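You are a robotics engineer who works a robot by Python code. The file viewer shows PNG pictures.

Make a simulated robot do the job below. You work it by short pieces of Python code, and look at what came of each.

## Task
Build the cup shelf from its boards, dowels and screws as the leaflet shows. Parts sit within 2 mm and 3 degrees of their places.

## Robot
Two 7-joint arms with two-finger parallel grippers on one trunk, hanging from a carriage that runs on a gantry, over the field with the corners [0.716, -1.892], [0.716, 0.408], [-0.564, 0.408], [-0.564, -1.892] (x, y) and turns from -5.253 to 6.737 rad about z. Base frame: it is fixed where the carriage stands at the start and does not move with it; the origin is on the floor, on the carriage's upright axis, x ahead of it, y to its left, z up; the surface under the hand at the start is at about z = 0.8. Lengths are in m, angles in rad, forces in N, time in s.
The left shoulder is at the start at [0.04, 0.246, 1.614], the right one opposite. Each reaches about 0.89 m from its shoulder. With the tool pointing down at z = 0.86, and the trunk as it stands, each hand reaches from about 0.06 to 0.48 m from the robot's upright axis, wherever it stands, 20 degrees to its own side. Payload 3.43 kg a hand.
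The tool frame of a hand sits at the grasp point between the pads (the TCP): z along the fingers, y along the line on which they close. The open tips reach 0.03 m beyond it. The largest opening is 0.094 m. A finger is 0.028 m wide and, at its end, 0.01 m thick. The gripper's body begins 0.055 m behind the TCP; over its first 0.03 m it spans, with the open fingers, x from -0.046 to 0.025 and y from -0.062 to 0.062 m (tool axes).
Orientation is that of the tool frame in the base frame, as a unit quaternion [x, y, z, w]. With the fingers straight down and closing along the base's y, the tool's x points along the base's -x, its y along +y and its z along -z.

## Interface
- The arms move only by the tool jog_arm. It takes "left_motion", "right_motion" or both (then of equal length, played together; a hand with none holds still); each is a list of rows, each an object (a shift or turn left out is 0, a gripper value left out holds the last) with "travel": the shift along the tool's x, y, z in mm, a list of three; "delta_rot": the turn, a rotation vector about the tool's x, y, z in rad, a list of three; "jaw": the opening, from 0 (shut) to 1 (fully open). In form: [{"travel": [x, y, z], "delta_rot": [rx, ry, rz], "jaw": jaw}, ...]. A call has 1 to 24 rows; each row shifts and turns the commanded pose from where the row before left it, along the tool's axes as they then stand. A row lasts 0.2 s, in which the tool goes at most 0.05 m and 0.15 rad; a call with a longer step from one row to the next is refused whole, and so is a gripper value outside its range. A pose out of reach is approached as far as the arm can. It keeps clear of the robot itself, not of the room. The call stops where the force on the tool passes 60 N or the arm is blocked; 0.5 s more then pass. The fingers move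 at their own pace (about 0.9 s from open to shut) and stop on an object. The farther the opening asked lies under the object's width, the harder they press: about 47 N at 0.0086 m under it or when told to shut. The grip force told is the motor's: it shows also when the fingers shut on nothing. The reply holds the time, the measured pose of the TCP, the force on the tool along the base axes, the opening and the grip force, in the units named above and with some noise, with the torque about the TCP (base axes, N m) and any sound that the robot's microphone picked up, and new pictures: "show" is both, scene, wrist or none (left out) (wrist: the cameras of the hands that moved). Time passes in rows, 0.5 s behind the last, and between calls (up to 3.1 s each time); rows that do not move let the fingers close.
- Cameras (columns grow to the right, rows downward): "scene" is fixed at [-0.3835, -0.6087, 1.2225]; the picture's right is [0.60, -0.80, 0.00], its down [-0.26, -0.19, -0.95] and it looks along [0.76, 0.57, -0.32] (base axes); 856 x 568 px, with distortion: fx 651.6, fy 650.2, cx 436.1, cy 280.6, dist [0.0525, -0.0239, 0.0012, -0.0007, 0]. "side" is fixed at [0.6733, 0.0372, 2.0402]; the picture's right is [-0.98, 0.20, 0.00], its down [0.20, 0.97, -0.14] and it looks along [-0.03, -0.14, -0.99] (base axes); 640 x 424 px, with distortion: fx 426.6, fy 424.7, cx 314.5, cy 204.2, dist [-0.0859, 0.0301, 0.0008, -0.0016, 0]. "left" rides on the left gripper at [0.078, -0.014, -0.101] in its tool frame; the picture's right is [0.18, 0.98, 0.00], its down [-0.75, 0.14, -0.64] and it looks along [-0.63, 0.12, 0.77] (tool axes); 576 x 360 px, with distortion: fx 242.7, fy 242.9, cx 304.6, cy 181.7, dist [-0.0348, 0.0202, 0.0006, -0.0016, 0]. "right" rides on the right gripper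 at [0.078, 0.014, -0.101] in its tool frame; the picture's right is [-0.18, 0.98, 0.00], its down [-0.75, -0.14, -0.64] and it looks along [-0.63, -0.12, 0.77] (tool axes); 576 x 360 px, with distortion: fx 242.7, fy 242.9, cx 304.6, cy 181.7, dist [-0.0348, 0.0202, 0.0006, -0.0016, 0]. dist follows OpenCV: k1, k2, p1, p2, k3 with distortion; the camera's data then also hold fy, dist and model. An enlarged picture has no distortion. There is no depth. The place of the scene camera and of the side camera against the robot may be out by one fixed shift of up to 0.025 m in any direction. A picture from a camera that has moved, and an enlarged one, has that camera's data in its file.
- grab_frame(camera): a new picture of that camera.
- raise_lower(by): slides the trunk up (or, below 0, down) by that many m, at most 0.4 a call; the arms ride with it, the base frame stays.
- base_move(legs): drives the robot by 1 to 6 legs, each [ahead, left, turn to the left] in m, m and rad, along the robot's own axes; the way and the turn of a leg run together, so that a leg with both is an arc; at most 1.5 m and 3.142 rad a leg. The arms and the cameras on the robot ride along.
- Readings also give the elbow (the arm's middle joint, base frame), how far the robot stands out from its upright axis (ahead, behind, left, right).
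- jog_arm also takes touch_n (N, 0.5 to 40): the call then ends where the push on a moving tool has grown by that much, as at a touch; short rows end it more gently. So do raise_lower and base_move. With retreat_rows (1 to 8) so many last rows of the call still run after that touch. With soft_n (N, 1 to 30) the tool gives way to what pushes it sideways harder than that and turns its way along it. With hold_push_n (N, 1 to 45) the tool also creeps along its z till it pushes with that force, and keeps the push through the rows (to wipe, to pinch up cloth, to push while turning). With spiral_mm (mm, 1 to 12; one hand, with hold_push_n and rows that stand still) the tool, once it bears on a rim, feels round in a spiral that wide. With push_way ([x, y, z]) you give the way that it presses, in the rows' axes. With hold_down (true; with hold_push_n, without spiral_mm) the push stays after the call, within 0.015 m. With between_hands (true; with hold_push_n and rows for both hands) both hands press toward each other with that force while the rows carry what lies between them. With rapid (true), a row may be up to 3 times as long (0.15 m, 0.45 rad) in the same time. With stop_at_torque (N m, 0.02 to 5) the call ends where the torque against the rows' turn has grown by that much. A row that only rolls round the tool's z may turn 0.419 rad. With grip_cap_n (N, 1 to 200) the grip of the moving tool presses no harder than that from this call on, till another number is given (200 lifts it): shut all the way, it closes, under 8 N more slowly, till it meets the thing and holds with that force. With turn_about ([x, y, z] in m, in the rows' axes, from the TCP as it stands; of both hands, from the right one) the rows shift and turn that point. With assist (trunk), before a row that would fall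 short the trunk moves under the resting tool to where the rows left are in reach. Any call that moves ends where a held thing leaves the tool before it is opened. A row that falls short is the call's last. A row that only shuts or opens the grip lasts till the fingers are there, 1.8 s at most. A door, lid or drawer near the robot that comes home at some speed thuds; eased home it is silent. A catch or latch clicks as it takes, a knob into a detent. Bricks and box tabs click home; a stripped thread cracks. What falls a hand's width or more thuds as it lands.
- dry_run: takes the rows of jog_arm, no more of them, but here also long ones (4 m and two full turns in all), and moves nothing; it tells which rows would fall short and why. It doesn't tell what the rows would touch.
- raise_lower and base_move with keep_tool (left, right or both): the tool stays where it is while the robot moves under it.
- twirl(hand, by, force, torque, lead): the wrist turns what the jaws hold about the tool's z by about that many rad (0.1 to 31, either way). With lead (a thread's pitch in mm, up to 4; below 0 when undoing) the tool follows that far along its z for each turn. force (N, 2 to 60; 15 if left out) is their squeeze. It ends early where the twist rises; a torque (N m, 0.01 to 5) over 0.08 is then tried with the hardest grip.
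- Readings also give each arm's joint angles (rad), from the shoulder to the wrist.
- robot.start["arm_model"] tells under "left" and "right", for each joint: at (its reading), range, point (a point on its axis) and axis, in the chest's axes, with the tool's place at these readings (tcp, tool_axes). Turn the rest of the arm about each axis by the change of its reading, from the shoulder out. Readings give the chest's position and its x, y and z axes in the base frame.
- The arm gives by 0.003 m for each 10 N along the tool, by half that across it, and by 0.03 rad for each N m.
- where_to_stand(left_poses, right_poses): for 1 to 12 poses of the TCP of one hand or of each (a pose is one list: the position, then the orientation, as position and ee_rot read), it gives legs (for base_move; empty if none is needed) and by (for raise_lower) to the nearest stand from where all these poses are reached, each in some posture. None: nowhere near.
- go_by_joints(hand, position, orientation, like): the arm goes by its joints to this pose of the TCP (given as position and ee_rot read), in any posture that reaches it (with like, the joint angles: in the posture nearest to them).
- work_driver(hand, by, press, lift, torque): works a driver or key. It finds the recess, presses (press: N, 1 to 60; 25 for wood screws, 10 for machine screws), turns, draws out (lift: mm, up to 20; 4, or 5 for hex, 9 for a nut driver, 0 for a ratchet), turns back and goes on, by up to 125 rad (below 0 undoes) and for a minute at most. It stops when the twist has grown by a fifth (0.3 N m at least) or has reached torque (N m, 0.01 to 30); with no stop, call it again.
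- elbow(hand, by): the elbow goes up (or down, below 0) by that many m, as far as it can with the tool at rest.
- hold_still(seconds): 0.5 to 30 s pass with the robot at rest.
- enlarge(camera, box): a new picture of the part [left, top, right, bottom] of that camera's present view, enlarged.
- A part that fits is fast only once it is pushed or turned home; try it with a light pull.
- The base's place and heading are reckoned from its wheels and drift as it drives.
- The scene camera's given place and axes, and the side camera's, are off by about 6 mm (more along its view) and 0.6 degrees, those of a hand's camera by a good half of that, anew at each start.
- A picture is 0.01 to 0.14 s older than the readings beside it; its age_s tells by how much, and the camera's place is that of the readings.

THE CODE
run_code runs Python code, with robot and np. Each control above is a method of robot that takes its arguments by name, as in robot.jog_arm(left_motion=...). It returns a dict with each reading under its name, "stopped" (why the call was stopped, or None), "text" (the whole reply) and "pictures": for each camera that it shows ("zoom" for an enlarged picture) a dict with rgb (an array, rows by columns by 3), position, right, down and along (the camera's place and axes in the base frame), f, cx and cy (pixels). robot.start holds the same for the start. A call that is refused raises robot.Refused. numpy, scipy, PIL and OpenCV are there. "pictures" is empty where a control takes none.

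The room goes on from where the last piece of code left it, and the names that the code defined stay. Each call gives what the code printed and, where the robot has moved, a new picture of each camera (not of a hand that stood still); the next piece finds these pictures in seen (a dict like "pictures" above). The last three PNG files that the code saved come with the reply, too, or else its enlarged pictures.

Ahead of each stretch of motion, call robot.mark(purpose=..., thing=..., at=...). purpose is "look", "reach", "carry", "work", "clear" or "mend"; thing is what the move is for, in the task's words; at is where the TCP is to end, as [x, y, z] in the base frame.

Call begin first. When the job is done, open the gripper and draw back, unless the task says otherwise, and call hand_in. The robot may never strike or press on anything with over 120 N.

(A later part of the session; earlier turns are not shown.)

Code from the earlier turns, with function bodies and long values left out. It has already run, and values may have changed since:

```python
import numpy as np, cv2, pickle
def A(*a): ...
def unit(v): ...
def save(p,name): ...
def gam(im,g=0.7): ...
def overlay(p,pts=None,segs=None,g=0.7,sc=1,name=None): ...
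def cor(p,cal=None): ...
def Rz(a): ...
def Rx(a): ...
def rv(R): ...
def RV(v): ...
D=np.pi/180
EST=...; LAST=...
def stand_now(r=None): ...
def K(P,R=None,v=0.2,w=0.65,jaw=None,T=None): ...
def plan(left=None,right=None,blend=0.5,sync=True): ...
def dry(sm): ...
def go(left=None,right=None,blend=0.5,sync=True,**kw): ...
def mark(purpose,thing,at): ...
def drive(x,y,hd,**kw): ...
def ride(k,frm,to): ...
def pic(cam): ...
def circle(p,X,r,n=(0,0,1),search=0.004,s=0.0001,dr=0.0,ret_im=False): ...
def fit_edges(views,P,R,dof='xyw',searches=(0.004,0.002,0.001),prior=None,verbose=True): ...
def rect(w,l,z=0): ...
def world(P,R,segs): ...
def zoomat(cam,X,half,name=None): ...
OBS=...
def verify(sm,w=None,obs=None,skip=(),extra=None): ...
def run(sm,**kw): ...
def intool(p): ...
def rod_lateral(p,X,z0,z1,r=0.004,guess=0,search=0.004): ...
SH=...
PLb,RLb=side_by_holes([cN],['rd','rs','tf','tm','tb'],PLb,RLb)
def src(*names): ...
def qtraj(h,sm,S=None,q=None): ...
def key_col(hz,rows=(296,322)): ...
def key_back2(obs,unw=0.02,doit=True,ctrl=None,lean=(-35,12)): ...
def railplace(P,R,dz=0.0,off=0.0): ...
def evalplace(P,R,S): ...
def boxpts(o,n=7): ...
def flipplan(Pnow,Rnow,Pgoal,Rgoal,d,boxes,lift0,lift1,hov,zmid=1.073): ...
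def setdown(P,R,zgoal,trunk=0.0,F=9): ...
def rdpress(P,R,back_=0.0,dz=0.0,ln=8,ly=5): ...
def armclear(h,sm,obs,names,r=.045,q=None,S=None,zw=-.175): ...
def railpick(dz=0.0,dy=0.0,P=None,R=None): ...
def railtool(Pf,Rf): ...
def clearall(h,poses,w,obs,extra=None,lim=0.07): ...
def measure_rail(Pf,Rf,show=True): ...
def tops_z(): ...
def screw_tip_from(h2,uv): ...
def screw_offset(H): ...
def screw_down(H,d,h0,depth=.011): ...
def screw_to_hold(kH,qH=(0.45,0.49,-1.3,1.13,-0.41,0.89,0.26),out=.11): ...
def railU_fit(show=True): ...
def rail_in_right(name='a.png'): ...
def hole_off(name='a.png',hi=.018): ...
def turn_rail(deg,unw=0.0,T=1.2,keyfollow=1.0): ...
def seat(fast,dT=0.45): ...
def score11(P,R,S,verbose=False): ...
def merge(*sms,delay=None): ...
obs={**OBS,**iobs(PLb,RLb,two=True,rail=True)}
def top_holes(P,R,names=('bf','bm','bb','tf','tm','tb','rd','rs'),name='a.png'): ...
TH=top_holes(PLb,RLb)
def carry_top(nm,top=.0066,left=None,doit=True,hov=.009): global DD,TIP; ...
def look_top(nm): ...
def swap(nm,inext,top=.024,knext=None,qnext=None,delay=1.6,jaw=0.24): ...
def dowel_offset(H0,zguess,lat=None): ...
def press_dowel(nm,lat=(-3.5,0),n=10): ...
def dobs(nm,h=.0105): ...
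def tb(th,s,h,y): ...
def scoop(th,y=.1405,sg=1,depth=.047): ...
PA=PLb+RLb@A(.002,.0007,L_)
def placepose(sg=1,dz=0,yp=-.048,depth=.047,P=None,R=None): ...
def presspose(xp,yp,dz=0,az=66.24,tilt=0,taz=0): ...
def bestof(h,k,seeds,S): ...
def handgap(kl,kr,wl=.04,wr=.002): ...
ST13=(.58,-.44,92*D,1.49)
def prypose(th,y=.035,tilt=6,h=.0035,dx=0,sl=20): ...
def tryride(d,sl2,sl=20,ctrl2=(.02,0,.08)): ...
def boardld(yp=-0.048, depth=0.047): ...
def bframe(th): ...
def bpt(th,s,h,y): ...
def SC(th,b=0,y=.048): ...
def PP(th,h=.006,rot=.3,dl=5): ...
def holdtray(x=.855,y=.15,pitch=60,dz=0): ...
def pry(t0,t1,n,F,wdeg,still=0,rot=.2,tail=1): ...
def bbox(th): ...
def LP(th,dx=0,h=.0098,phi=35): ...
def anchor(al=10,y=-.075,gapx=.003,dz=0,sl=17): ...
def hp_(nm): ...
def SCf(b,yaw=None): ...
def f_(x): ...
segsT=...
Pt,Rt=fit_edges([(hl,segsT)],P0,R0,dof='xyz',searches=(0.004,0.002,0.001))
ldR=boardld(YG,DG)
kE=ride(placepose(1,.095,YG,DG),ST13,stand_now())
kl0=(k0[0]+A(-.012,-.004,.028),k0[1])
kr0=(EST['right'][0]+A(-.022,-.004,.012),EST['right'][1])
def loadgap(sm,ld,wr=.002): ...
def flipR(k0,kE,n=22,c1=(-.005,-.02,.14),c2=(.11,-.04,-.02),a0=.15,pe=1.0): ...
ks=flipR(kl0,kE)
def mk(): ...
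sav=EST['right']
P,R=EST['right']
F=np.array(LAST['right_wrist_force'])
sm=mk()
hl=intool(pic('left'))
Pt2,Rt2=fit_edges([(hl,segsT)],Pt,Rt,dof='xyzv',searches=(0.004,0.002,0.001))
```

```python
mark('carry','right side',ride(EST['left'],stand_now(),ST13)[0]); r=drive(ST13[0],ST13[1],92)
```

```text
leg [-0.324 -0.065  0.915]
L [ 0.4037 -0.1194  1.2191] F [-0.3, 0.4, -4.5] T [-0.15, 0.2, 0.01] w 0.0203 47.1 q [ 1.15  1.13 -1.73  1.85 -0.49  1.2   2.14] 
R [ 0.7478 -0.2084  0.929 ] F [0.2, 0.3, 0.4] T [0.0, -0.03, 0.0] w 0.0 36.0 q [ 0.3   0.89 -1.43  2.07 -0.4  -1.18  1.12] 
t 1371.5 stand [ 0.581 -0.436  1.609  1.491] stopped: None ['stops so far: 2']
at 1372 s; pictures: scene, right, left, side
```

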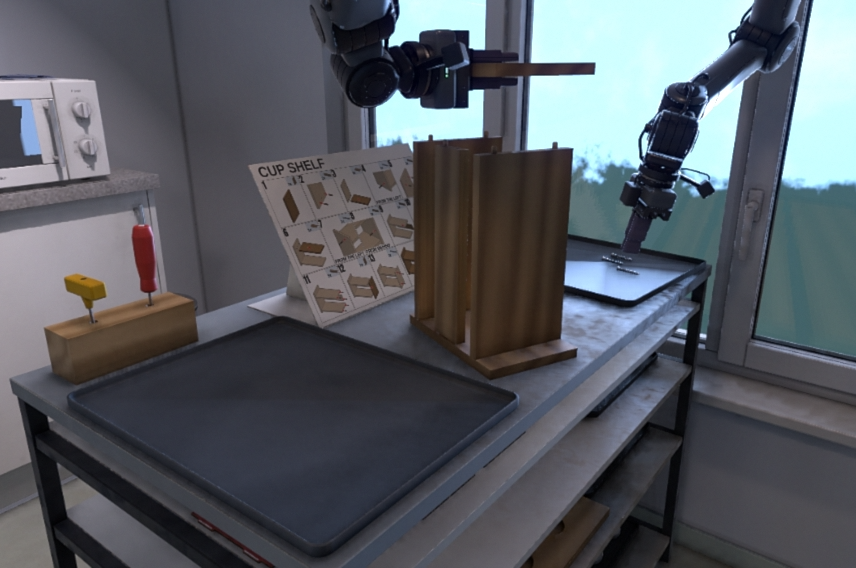

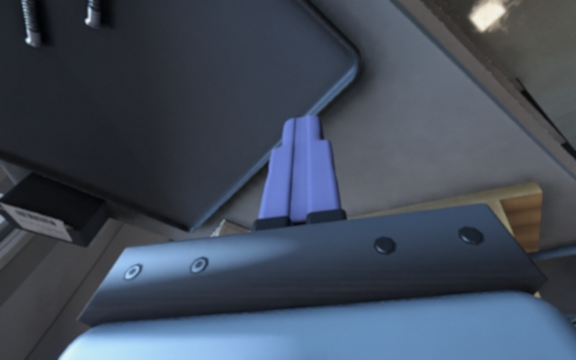

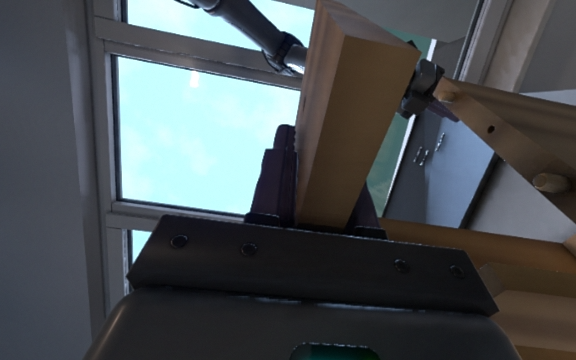

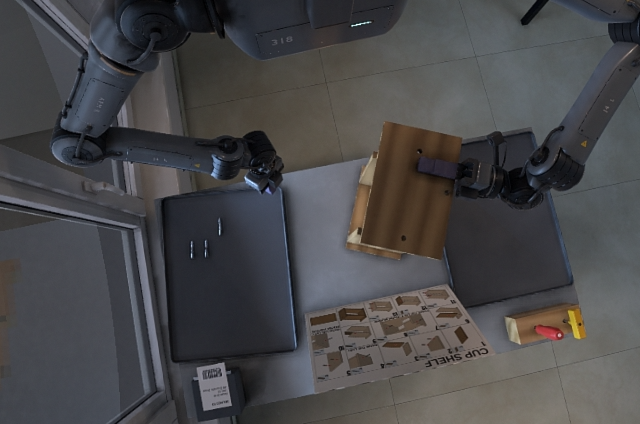

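```python
sz=zoomat('side',A(.46,-.09,1.1),0.22); cz=zoomat('scene',A(.45,-.09,1.165),0.11)
save(cv2.resize(gam(sz['rgb']),None,fx=2,fy=2,interpolation=cv2.INTER_CUBIC),'a.png'); save(cv2.resize(gam(cz['rgb']),None,fx=1.5,fy=1.5,interpolation=cv2.INTER_CUBIC),'b.png')
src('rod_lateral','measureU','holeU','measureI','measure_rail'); print(TH)
```

```text
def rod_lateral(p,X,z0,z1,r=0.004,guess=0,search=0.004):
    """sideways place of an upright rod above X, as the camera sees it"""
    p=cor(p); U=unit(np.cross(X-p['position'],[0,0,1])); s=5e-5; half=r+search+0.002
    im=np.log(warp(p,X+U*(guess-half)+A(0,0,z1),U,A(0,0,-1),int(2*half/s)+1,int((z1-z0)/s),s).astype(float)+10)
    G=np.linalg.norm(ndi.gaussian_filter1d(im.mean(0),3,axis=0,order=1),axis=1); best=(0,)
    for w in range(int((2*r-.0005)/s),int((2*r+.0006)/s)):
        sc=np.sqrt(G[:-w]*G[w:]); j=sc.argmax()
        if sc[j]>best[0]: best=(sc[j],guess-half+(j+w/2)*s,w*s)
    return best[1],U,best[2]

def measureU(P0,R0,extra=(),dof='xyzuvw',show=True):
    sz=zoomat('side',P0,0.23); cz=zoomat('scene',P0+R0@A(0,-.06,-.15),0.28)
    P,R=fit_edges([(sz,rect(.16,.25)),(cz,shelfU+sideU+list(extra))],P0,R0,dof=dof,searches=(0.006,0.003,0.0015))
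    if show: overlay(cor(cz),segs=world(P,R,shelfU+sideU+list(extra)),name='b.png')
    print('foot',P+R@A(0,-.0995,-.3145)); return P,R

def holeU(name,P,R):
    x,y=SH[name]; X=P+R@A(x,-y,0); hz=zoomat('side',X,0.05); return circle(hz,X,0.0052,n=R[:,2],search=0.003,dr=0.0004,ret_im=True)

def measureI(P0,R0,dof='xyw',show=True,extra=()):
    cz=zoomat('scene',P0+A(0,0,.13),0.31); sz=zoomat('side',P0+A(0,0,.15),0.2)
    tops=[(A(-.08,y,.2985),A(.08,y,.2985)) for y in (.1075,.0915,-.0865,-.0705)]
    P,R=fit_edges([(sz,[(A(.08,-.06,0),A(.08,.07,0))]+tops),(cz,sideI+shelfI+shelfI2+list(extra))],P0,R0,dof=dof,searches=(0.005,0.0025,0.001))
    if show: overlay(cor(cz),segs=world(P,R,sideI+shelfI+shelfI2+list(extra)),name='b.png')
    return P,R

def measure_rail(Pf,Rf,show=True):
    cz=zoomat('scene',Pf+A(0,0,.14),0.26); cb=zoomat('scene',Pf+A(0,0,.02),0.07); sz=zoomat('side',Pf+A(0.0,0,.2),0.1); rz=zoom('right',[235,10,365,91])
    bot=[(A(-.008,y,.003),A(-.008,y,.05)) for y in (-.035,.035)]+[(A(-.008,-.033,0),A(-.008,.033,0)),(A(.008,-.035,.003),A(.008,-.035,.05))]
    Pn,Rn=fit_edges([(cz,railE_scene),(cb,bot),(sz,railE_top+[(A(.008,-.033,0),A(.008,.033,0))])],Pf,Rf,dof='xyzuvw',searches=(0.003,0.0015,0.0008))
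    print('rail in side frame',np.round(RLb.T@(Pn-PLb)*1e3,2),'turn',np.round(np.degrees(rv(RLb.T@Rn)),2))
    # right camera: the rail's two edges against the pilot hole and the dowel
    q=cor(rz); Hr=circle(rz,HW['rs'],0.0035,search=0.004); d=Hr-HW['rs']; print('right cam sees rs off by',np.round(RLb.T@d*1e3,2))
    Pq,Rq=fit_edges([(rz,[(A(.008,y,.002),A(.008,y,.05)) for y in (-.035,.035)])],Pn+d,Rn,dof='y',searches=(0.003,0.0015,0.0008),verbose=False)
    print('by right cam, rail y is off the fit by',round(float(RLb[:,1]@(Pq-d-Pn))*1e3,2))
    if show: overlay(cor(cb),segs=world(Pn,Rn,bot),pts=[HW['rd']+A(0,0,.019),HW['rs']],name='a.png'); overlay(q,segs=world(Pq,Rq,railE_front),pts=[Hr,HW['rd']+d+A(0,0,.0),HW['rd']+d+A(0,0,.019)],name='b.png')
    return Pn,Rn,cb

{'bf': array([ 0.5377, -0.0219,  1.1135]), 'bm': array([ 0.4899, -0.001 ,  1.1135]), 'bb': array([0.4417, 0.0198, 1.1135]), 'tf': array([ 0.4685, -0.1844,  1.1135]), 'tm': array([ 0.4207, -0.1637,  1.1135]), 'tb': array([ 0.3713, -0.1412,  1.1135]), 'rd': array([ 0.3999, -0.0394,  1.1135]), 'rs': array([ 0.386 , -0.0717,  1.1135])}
at 1372 s; pictures: a.png, b.png
```

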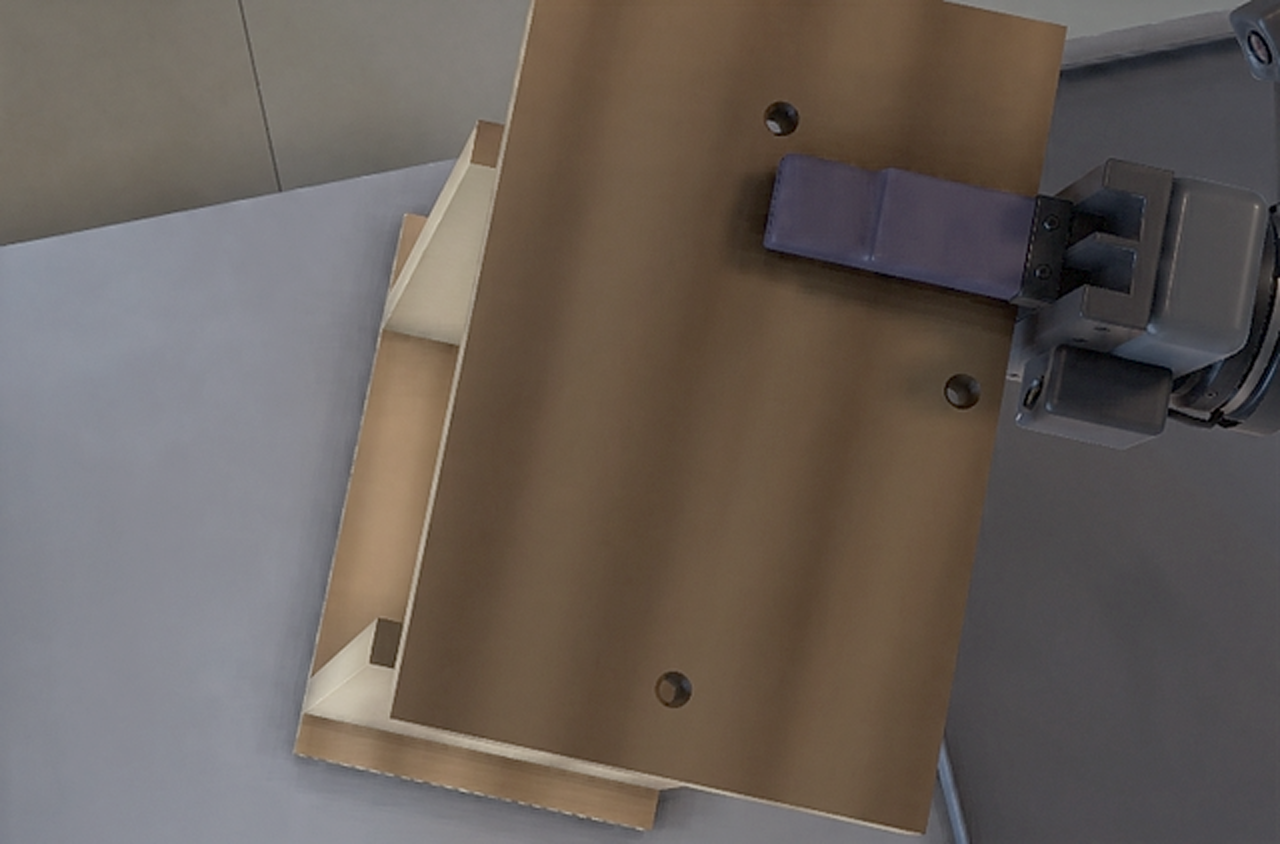

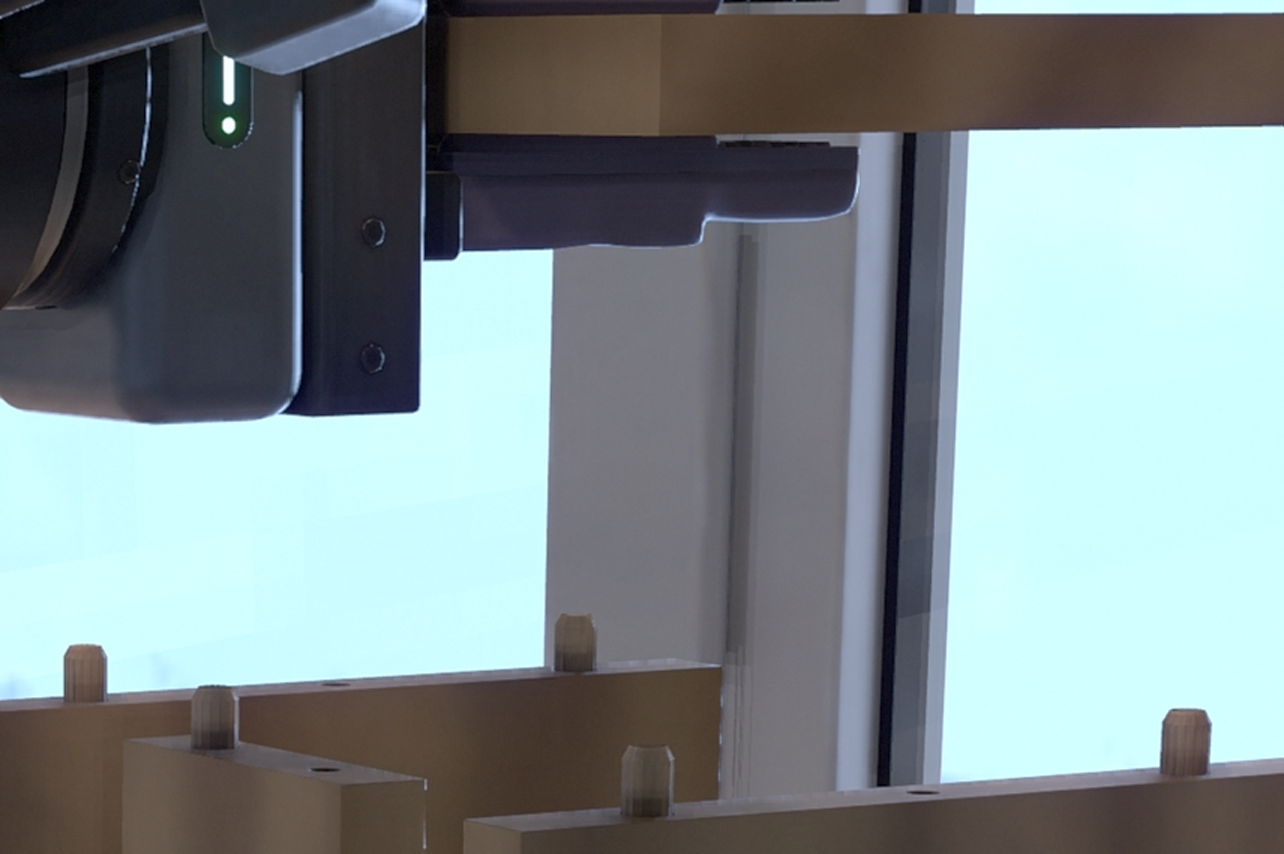

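```python
endT=[(A(.08,-.0855,0),A(.08,-.0715,0)),(A(.079,-.0865,0),A(.073,-.0865,0)),(A(.079,-.0705,0),A(.073,-.0705,0))]
endB=[(A(.08,.0925,0),A(.08,.1065,0)),(A(.079,.0915,0),A(.073,.0915,0)),(A(.079,.1075,0),A(.073,.1075,0))]
out={}
for nm,sg,c in (('T',endT,A(.08,-.0785,0)),('B',endB,A(.08,.0995,0))):
    z=zoomat('side',PA+RLb@c,0.04); P,R=fit_edges([(z,sg)],PA,RLb,dof='xy',searches=(.003,.0015,.0008),verbose=False); out[nm]=P+R@c
    print(nm,np.round(RLb.T@(P-PA)*1e3,2)); overlay(cor(z),segs=world(P,R,sg),name='ab'[nm=='B']+'.png')
z=zoomat('side',PLb+RLb@A(.05,0,0),0.2); Pb_,Rb_=fit_edges([(z,[(A(.08,-.065,0),A(.08,.085,0)),(A(.075,.125,0),A(-.03,.125,0))])],PLb,RLb,dof='xyw',searches=(.004,.002,.001)); print('side L',np.round(RLb.T@(Pb_-PLb)*1e3,2),np.degrees(rv(Rb_@RLb.T)))
lats={}
for nm in ('bb','bf','rd','tb','tf'):
    X=PA+RLb@A(*SH[nm],0); cN=zoomat('scene',X+A(0,0,.005),0.05); lat,U,w=rod_lateral(cN,X,.003,.007,search=.003); lats[nm]=(lat,U); print(nm,round(lat*1e3,2),round(w*1e3,2),np.round(RLb.T@U,2))
```

```text
T [0.98 0.2  0.  ]
B [ 0.15 -0.27  0.  ]
fit [ 0.4533 -0.091   0.815 ] rpy [  0.     0.   -23.43] n 46 inl 0.78 med px 0.21
side L [3.78 2.03 0.  ] [0.     0.     0.3295]
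bb -0.6 7.6 [ 0.88 -0.48  0.  ]
bf -0.45 7.7 [ 0.83 -0.55  0.  ]
rd 0.65 8.0 [ 0.87 -0.5   0.  ]
tb -0.3 8.0 [ 0.83 -0.56  0.  ]
tf -0.25 7.7 [ 0.77 -0.63  0.  ]
at 1372 s; pictures: a.png, b.png
```

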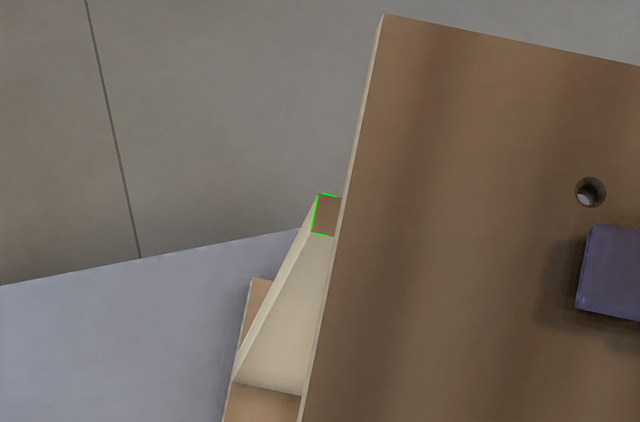

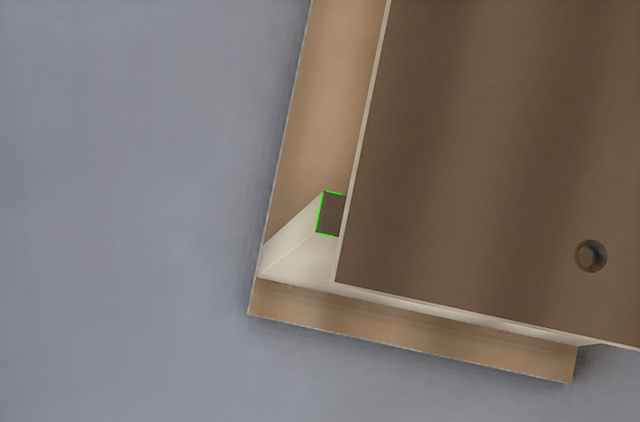

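```python
RA=RLb@Rz(.29*D); PA2=PA+RLb@A(.0006,-.00045,0)
def board_guess():
    Pe,Re=EST['left']; return Pe+Re@Pt2, Re@Rt2@np.diag([1,-1,-1.])   # inner face's centre; axes x', y', up
sceneR=[(A(-.078,-.125,0),A(.078,-.125,0)),(A(-.078,-.125,.016),A(.078,-.125,.016)),(A(-.08,-.123,0),A(-.08,-.085,0)),(A(.08,-.125,.002),A(.08,-.125,.014)),(A(-.08,-.125,.002),A(-.08,-.125,.014))]
def measureR(P0=None,R0=None,more=(),show=True,searches=(.004,.002,.001)):
    if P0 is None: P0,R0=board_guess()
    sz=zoomat('side',P0+A(0,0,.016),0.21); cz=zoomat('scene',P0+R0@A(0,-.03,0),0.15)
    top=[(A(.08,-.12,.016),A(.08,.12,.016)),(A(-.078,.125,.016),A(.078,.125,.016)),(A(-.078,-.125,.016),A(.078,-.125,.016)),(A(-.08,.03,.016),A(-.08,.12,.016)),(A(-.08,-.12,.016),A(-.08,-.085,.016))]
    P,R=fit_edges([(sz,top),(cz,sceneR+list(more))],P0,R0,dof='xyzuvw',searches=searches)
    hs={}
    for nm in ('bm','tm','rs'):
        X=P+R@A(*SH[nm],.016); hz=zoomat('side',X,0.04); hs[nm]=circle(hz,X,0.0052,n=R[:,2],search=0.002,dr=0.0004)
    print('holes vs edges',{k:np.round(R.T@(v-P)*1e3-A(*SH[k],.016)*1e3,2)[:2] for k,v in hs.items()})
    print('board - target mm',np.round(RA.T@(P-PA2)*1e3,2),'deg',np.round(np.degrees(rv(RA.T@R)),2))
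    if show: overlay(cor(cz),segs=world(P,R,sceneR+list(more)),sc=1.5,name='b.png'); overlay(cor(sz),segs=world(P,R,top),pts=list(hs.values()),sc=1.5,name='a.png')
    return P,R,hs
Pg,Rg=board_guess(); print('by the arm',np.round(RA.T@(Pg-PA2)*1e3,2),np.round(np.degrees(rv(RA.T@Rg)),2))
Pb,Rb,hs=measureR(searches=(.006,.003,.001))
```

```text
by the arm [-1.9   6.62 98.17] [-0.28 -0.49  0.06]
fit [ 0.4536 -0.0852  1.2128] rpy [ -0.36  -0.29 -23.81] n 296 inl 0.85 med px 0.39
holes vs edges {'bm': array([-0.07, -0.58]), 'tm': array([ 0.67, -0.03]), 'rs': array([ 0.1 , -0.72])}
board - target mm [-0.89  7.24 99.33] deg [-0.36 -0.29 -0.33]
at 1372 s; pictures: b.png, a.png
```

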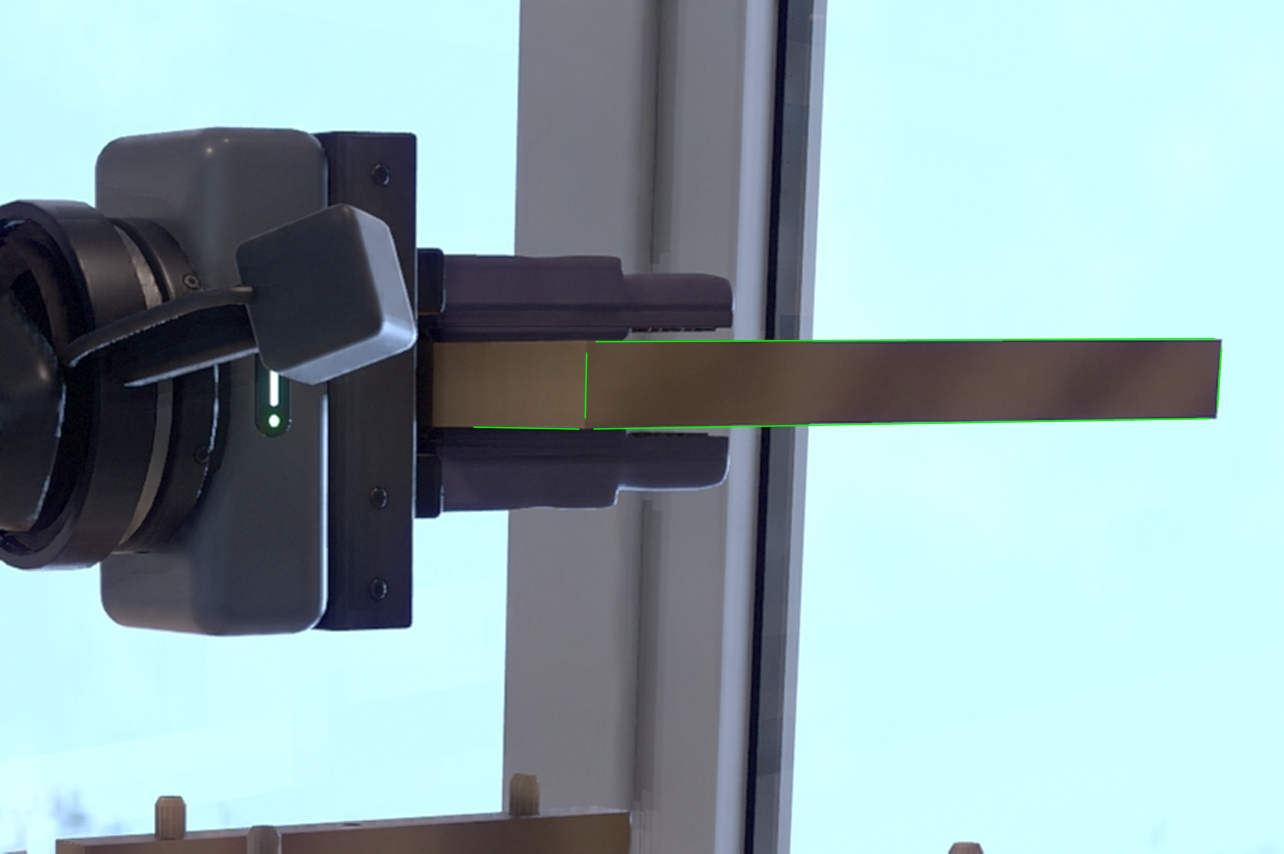

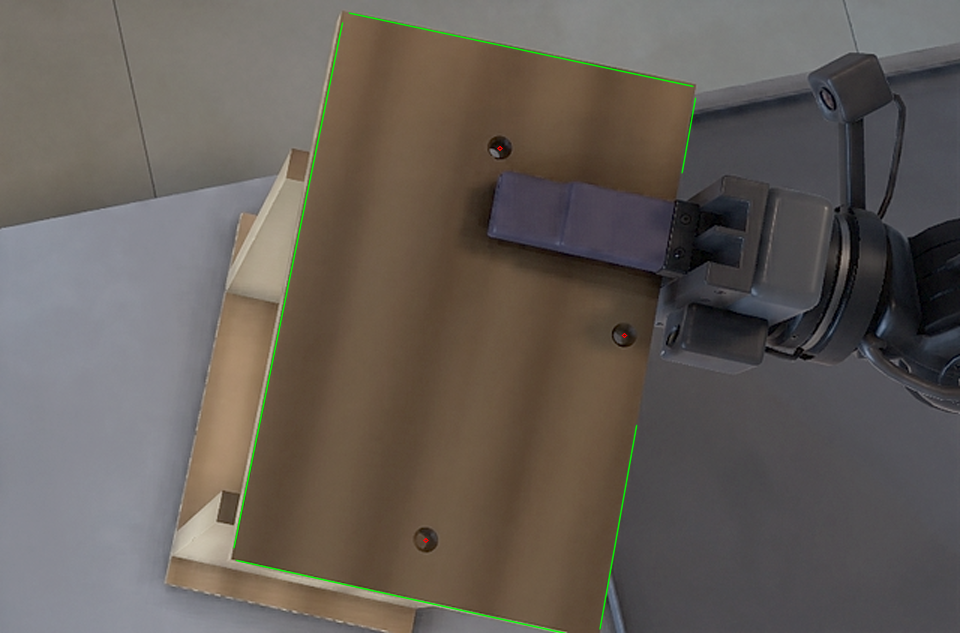

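```python
def tool_for(Pb,Rb,dz,dx=.0004,dy=0,gain=1.0):
    P,R=EST['left']; T=RV(rv(RA@Rb.T)*gain); return (PA2+RA@A(dx,dy,dz)+T@(P-Pb),T@R)
ka,kb,kc=tool_for(Pb,Rb,.062),tool_for(Pb,Rb,.028),tool_for(Pb,Rb,.0155)
mark('carry','right side',tool_for(Pb,Rb,.005)[0])
r=go(left=[K(ka,v=0.05),K(kb,v=0.05),K(kc,v=0.025)],blend=0.4,check=False)
Pb,Rb,hs=measureR()
```

```text
L [ 0.403  -0.127   1.1372] F [0.0, -0.1, -3.4] T [-0.15, 0.19, -0.01] w 0.0203 47.4 q [ 1.06  1.01 -1.83  1.66 -0.49  1.22  1.95]  off [ 0.8 -0.1  2.1] mm [ 2. -1.  3.] mrad
R [ 0.7478 -0.2085  0.929 ] F [-0.9, 0.7, -0.1] T [-0.01, 0.01, 0.0] w 0.0 36.6 q [ 0.3   0.89 -1.43  2.07 -0.4  -1.18  1.12]  off [ 0.1 -0.2  0.1] mm [-1. -2. -0.] mrad
t 1374.1 stand [ 0.581 -0.437  1.61   1.491] stopped: None ["left joints allow a turn about the tool's z of: [5.585, -1.571]", 'stops so far: 2']
fit [ 0.4517 -0.0929  1.129 ] rpy [  0.02  -0.03 -23.25] n 302 inl 0.89 med px 0.31
holes vs edges {'bm': array([-0.03, -0.45]), 'tm': array([0.63, 0.05]), 'rs': array([ 0.05, -0.63])}
board - target mm [ 0.42 -0.6  15.51] deg [ 0.02 -0.03  0.22]
at 1374 s; pictures: scene, left, side, b.png, a.png
```

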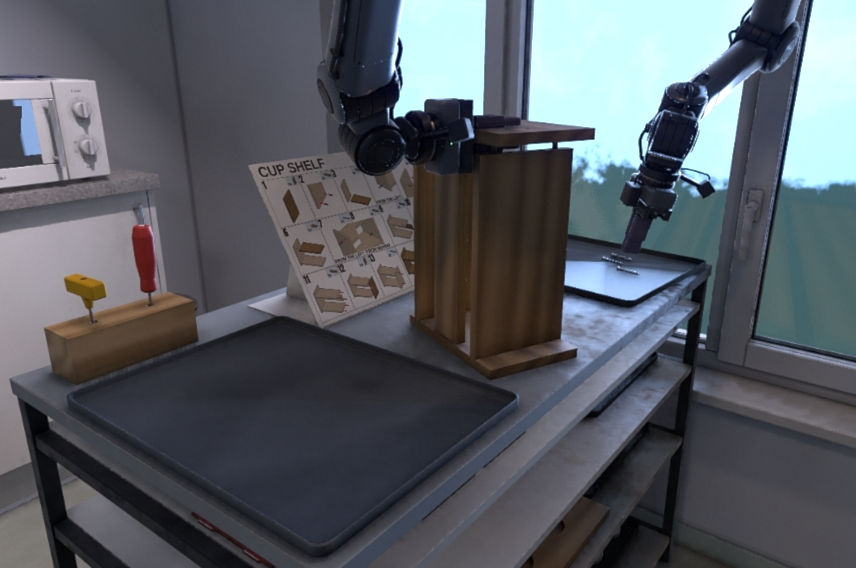

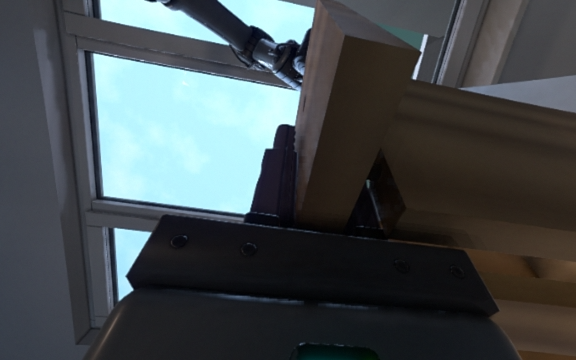

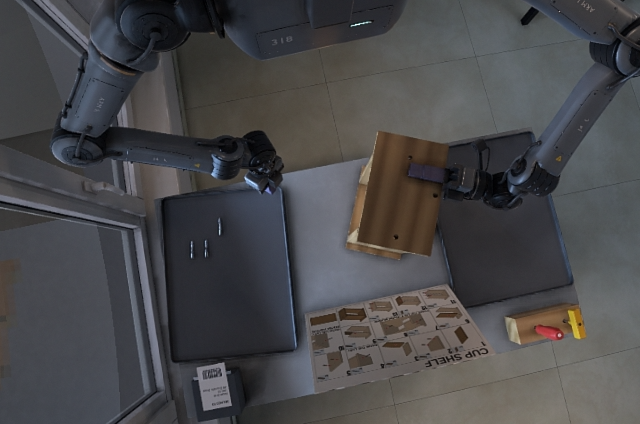

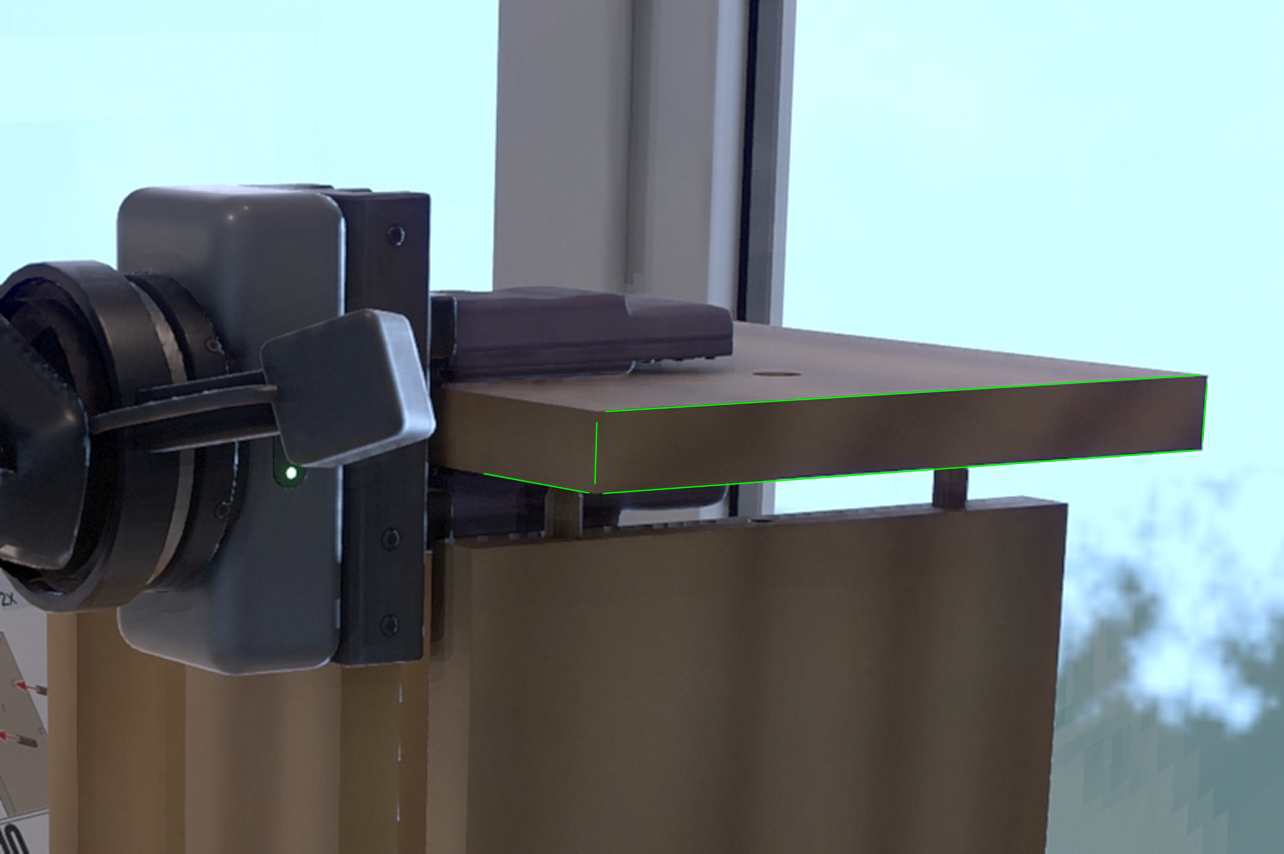

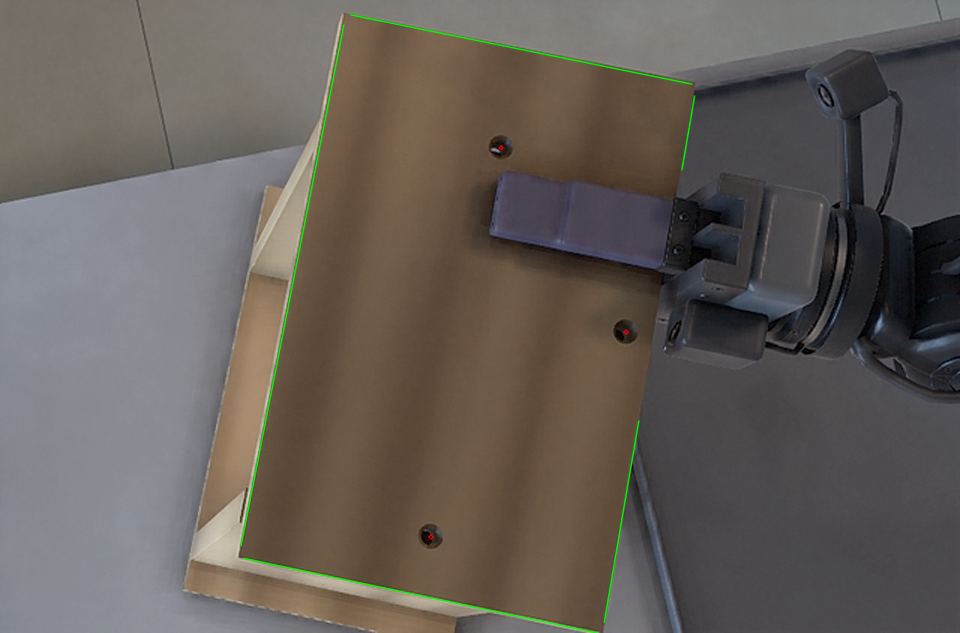

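```python
def compareR(Pb,Rb):
    sz=zoomat('side',Pb+A(0,0,.016),0.21)
    top=[(A(.08,-.12,.016),A(.08,.12,.016)),(A(-.078,.125,.016),A(.078,.125,.016)),(A(-.078,-.125,.016),A(.078,-.125,.016)),(A(-.08,.03,.016),A(-.08,.12,.016)),(A(-.08,-.12,.016),A(-.08,-.085,.016))]
    P,R=fit_edges([(sz,top)],Pb,Rb,dof='xyw',searches=(.0015,.001),verbose=False)
    print('side cam, edges: board - target',np.round(RA.T@(P-PA2)*1e3,2),np.round(np.degrees(rv(RA.T@R)),2))
    for nm in ('bm','tm','rs'):
        X=P+R@A(*SH[nm],.016); hz=zoomat('side',X,0.04); c=circle(hz,X,0.0052,n=R[:,2],search=0.002,dr=0.0004); print('  ',nm,np.round(RA.T@(c-PA2)*1e3-A(*SH[nm],0)*1e3,2)[:2],end='')
    print(); cz=zoomat('scene',Pb+Rb@A(0,-.11,0),0.075); q=cor(cz)
    for lab,sg,P0,R0 in (('board front corner',[(A(.08,-.125,.002),A(.08,-.125,.014))],Pb,Rb),('board back corner',[(A(-.08,-.125,.002),A(-.08,-.125,.014))],Pb,Rb),('shelf front edge',[(A(.08,-.0865,-.002),A(.08,-.0865,-.02))],PA2,RA),('shelf back edge',[(A(-.08,-.0865,-.002),A(-.08,-.0865,-.02))],PA2,RA)):
        Pq,Rq=fit_edges([(cz,sg)],P0,R0,dof='y',searches=(.002,.001),verbose=False); X=Pq+Rq@sg[0][0]; U=unit(np.cross(X-q['position'],[0,0,1])); print('  ',lab,round(float((X-(PA2+RA@sg[0][0]))@U)*1e3,2),np.round(RA.T@U,2))
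    for nm in ('tb','tf'):
        X=PA2+RA@A(*SH[nm],0); lat,U,w=rod_lateral(zoomat('scene',X+A(0,0,.005),0.05),X,.002,.005,search=.003); print('   dowel',nm,round(lat*1e3,2),round(w*1e3,1))
    return P,R
Ps,Rs=compareR(Pb,Rb)
```

```text
side cam, edges: board - target [ 0.76 -0.97 15.51] [ 0.02 -0.03  0.42]
   bm [ 0.03 -0.97]   tm [ 1.26 -0.56]   rs [ 0.49 -1.49]
   board front corner 0.83 [ 0.73 -0.68  0.  ]
   board back corner 1.26 [ 0.82 -0.57  0.  ]
   shelf front edge -1.42 [ 0.75 -0.66  0.  ]
   shelf back edge -1.54 [ 0.84 -0.55  0.  ]
   dowel tb -1.48 8.1
   dowel tf -1.2 7.6
at 1374 s; pictures: 2029_zoom.png, 2031_zoom.png, 2033_zoom.png
```

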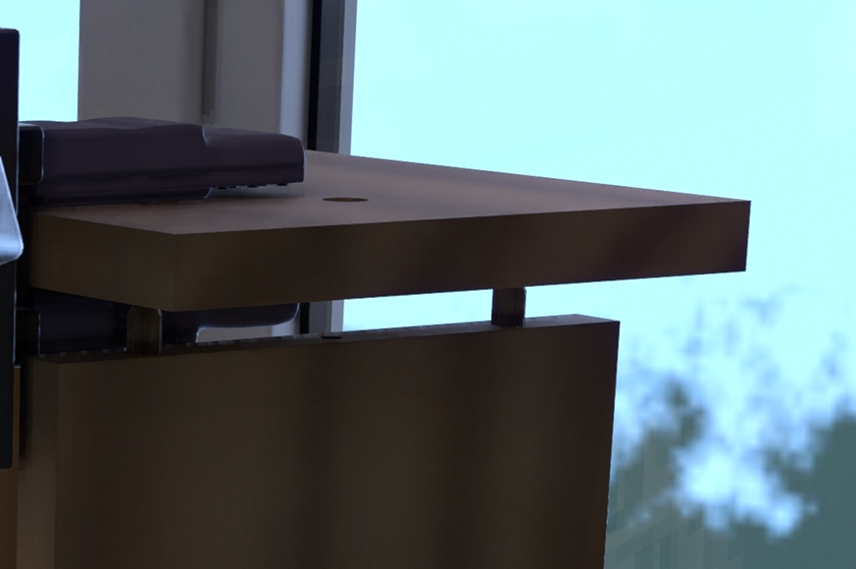

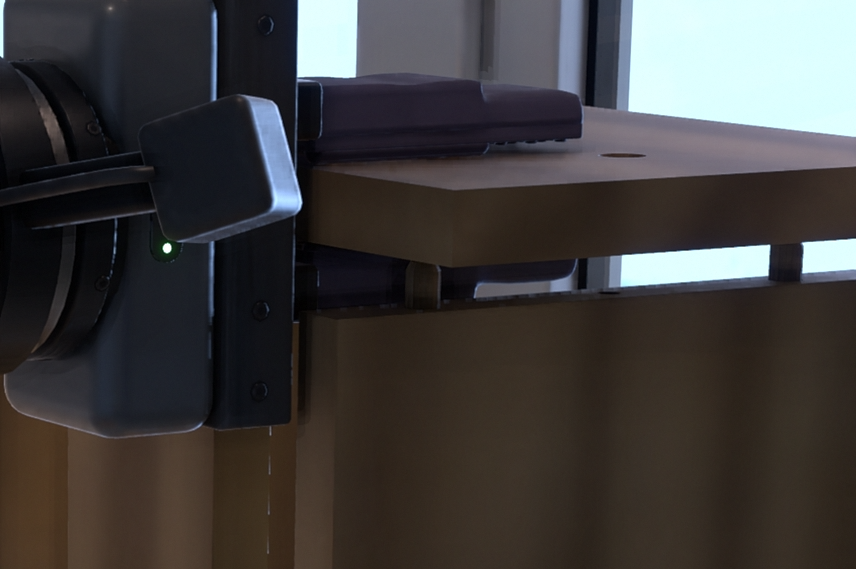

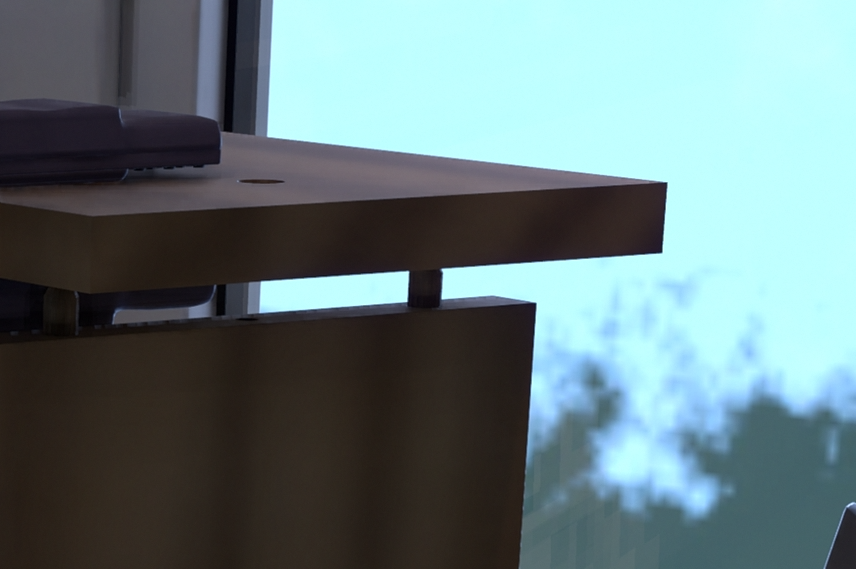

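```python
Pb_=Ps+RA@A(.00027,-.00022,0)
r=go(left=[K(tool_for(Pb_,Rs,.012),T=0.8)],blend=0,check=False)
Pb,Rb,hs=measureR(show=False); Ps,Rs=compareR(Pb,Rb); save(gam(zoomat('scene',Pb+Rb@A(0,-.11,0),0.075)['rgb']),'a.png')
```

```text
L [ 0.4017 -0.1246  1.1321] F [0.3, -0.1, -4.5] T [-0.14, 0.2, -0.01] w 0.0203 46.6 q [ 1.07  0.99 -1.84  1.64 -0.5   1.23  1.94]  off [-1.   0.7 -1.6] mm [1. 0. 0.] mrad
R [ 0.7479 -0.2085  0.9291] F [0.4, 0.5, -0.4] T [-0.03, -0.02, 0.02] w 0.0 36.4 q [ 0.3   0.89 -1.43  2.07 -0.4  -1.18  1.12]  off [0. 0. 0.] mm [-0. -1. -0.] mrad
t 1375.2 stand [ 0.581 -0.437  1.61   1.491] stopped: None ["left joints allow a turn about the tool's z of: [5.585, -1.571]", 'stops so far: 2']
fit [ 0.4516 -0.0913  1.1253] rpy [  0.07  -0.05 -23.83] n 296 inl 0.77 med px 0.33
holes vs edges {'bm': array([-0.07, -0.58]), 'tm': array([0.76, 0.01]), 'rs': array([ 0.05, -0.85])}
board - target mm [-0.25  0.85 11.84] deg [ 0.07 -0.05 -0.36]
side cam, edges: board - target [ 0.09  0.39 11.84] [ 0.07 -0.05 -0.11]
   bm [0.3  0.28]   tm [-0.04  0.82]   rs [-0.25  0.47]
   board front corner -0.94 [ 0.73 -0.68  0.  ]
   board back corner -1.63 [ 0.82 -0.57  0.  ]
   shelf front edge -1.35 [ 0.75 -0.66  0.  ]
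   shelf back edge -1.47 [ 0.84 -0.55  0.  ]
   dowel tb -1.48 8.1
   dowel tf -1.18 7.6
at 1375 s; pictures: scene, left, side, a.png
```

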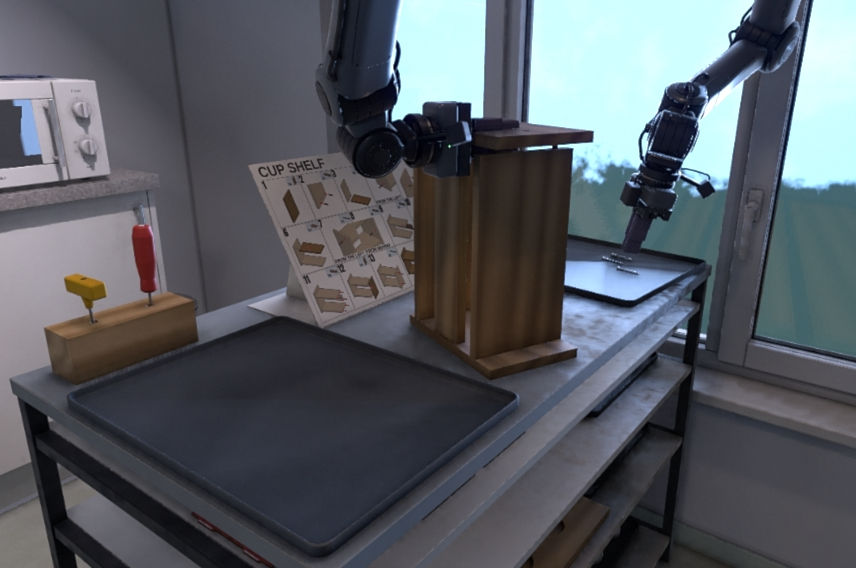

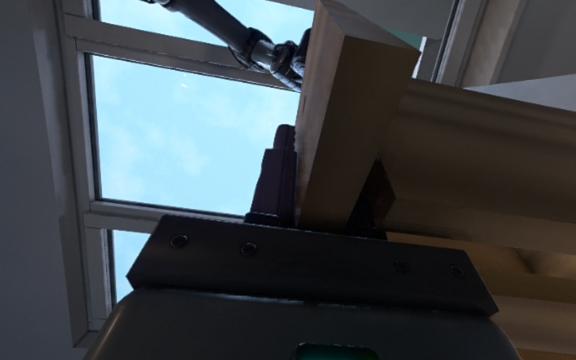

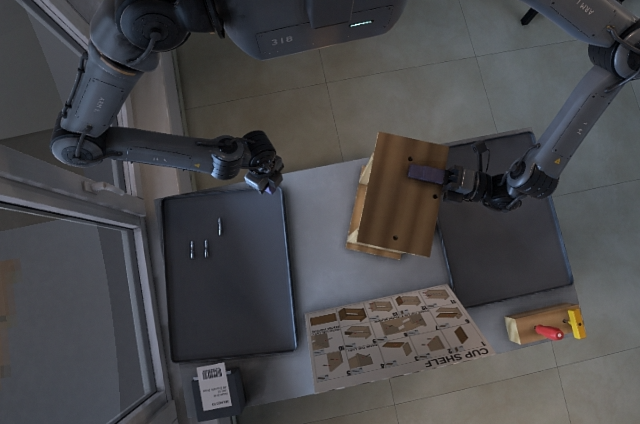

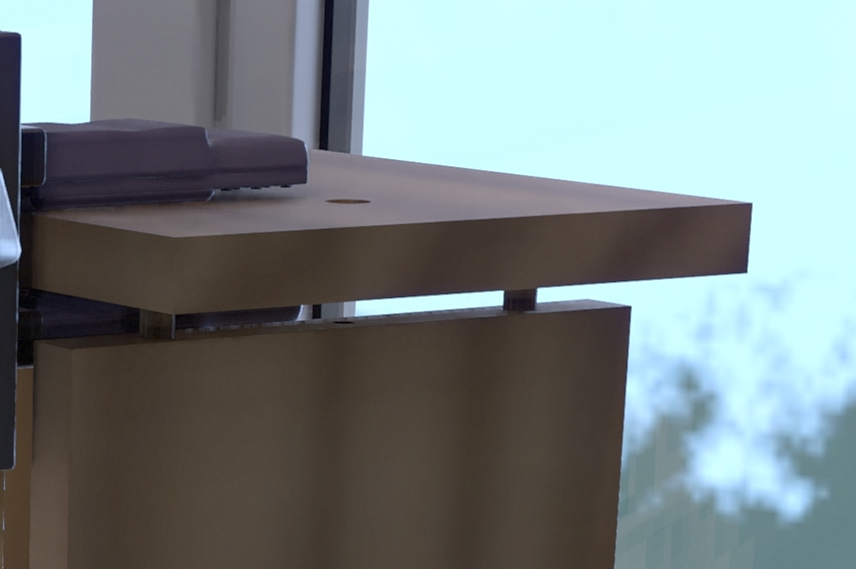

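```python
P,R=EST['left']; mark('work','right side',P-A(0,0,.006))
r=go(left=[K(P+RA@A(.0002,-.0003,-.0095),Rz(.08*D)@R,v=0.005)],blend=0,touch_n=16,check=False)
Pb,Rb,hs=measureR(show=False); Ps,Rs=compareR(Pb,Rb); save(gam(zoomat('scene',Pb+Rb@A(0,-.11,0),0.075)['rgb']),'a.png')
```

```text
L [ 0.4018 -0.1264  1.1267] F [-1.7, -4.1, 6.2] T [0.1, 0.06, -0.26] w 0.0203 47.0 q [ 1.06  0.98 -1.84  1.62 -0.5   1.24  1.92]  off [ 0.  -1.4  4.1] mm [ 2. -9. -1.] mrad
R [ 0.7477 -0.2084  0.929 ] F [-0.1, -0.7, -0.2] T [0.0, 0.02, 0.02] w 0.0 36.1 q [ 0.3   0.89 -1.44  2.07 -0.4  -1.18  1.12]  off [-0.4  0.2 -0.2] mm [1. 1. 0.] mrad
t 1377.6 stand [ 0.581 -0.436  1.61   1.491] stopped: None ["left joints allow a turn about the tool's z of: [5.585, -1.571]", 'stops so far: 2']
fit [ 0.4517 -0.0916  1.1204] rpy [  0.42  -0.31 -23.74] n 295 inl 0.84 med px 0.27
holes vs edges {'bm': array([-0.07, -0.58]), 'tm': array([ 0.71, -0.12]), 'rs': array([ 0.06, -0.63])}
board - target mm [-0.1   0.6   6.94] deg [ 0.42 -0.31 -0.27]
side cam, edges: board - target [0.26 0.15 6.94] [ 0.42 -0.31 -0.02]
   bm [ 0.25 -0.06]   tm [0.11 0.35]   rs [-0.15  0.04]
   board front corner -0.6 [ 0.73 -0.68  0.  ]
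   board back corner -1.05 [ 0.82 -0.57  0.  ]
   shelf front edge -1.2 [ 0.75 -0.66  0.  ]
   shelf back edge -1.31 [ 0.84 -0.55  0.  ]
   dowel tb -1.43 8.0
   dowel tf -2.03 7.6
at 1378 s; pictures: scene, left, side, a.png
```

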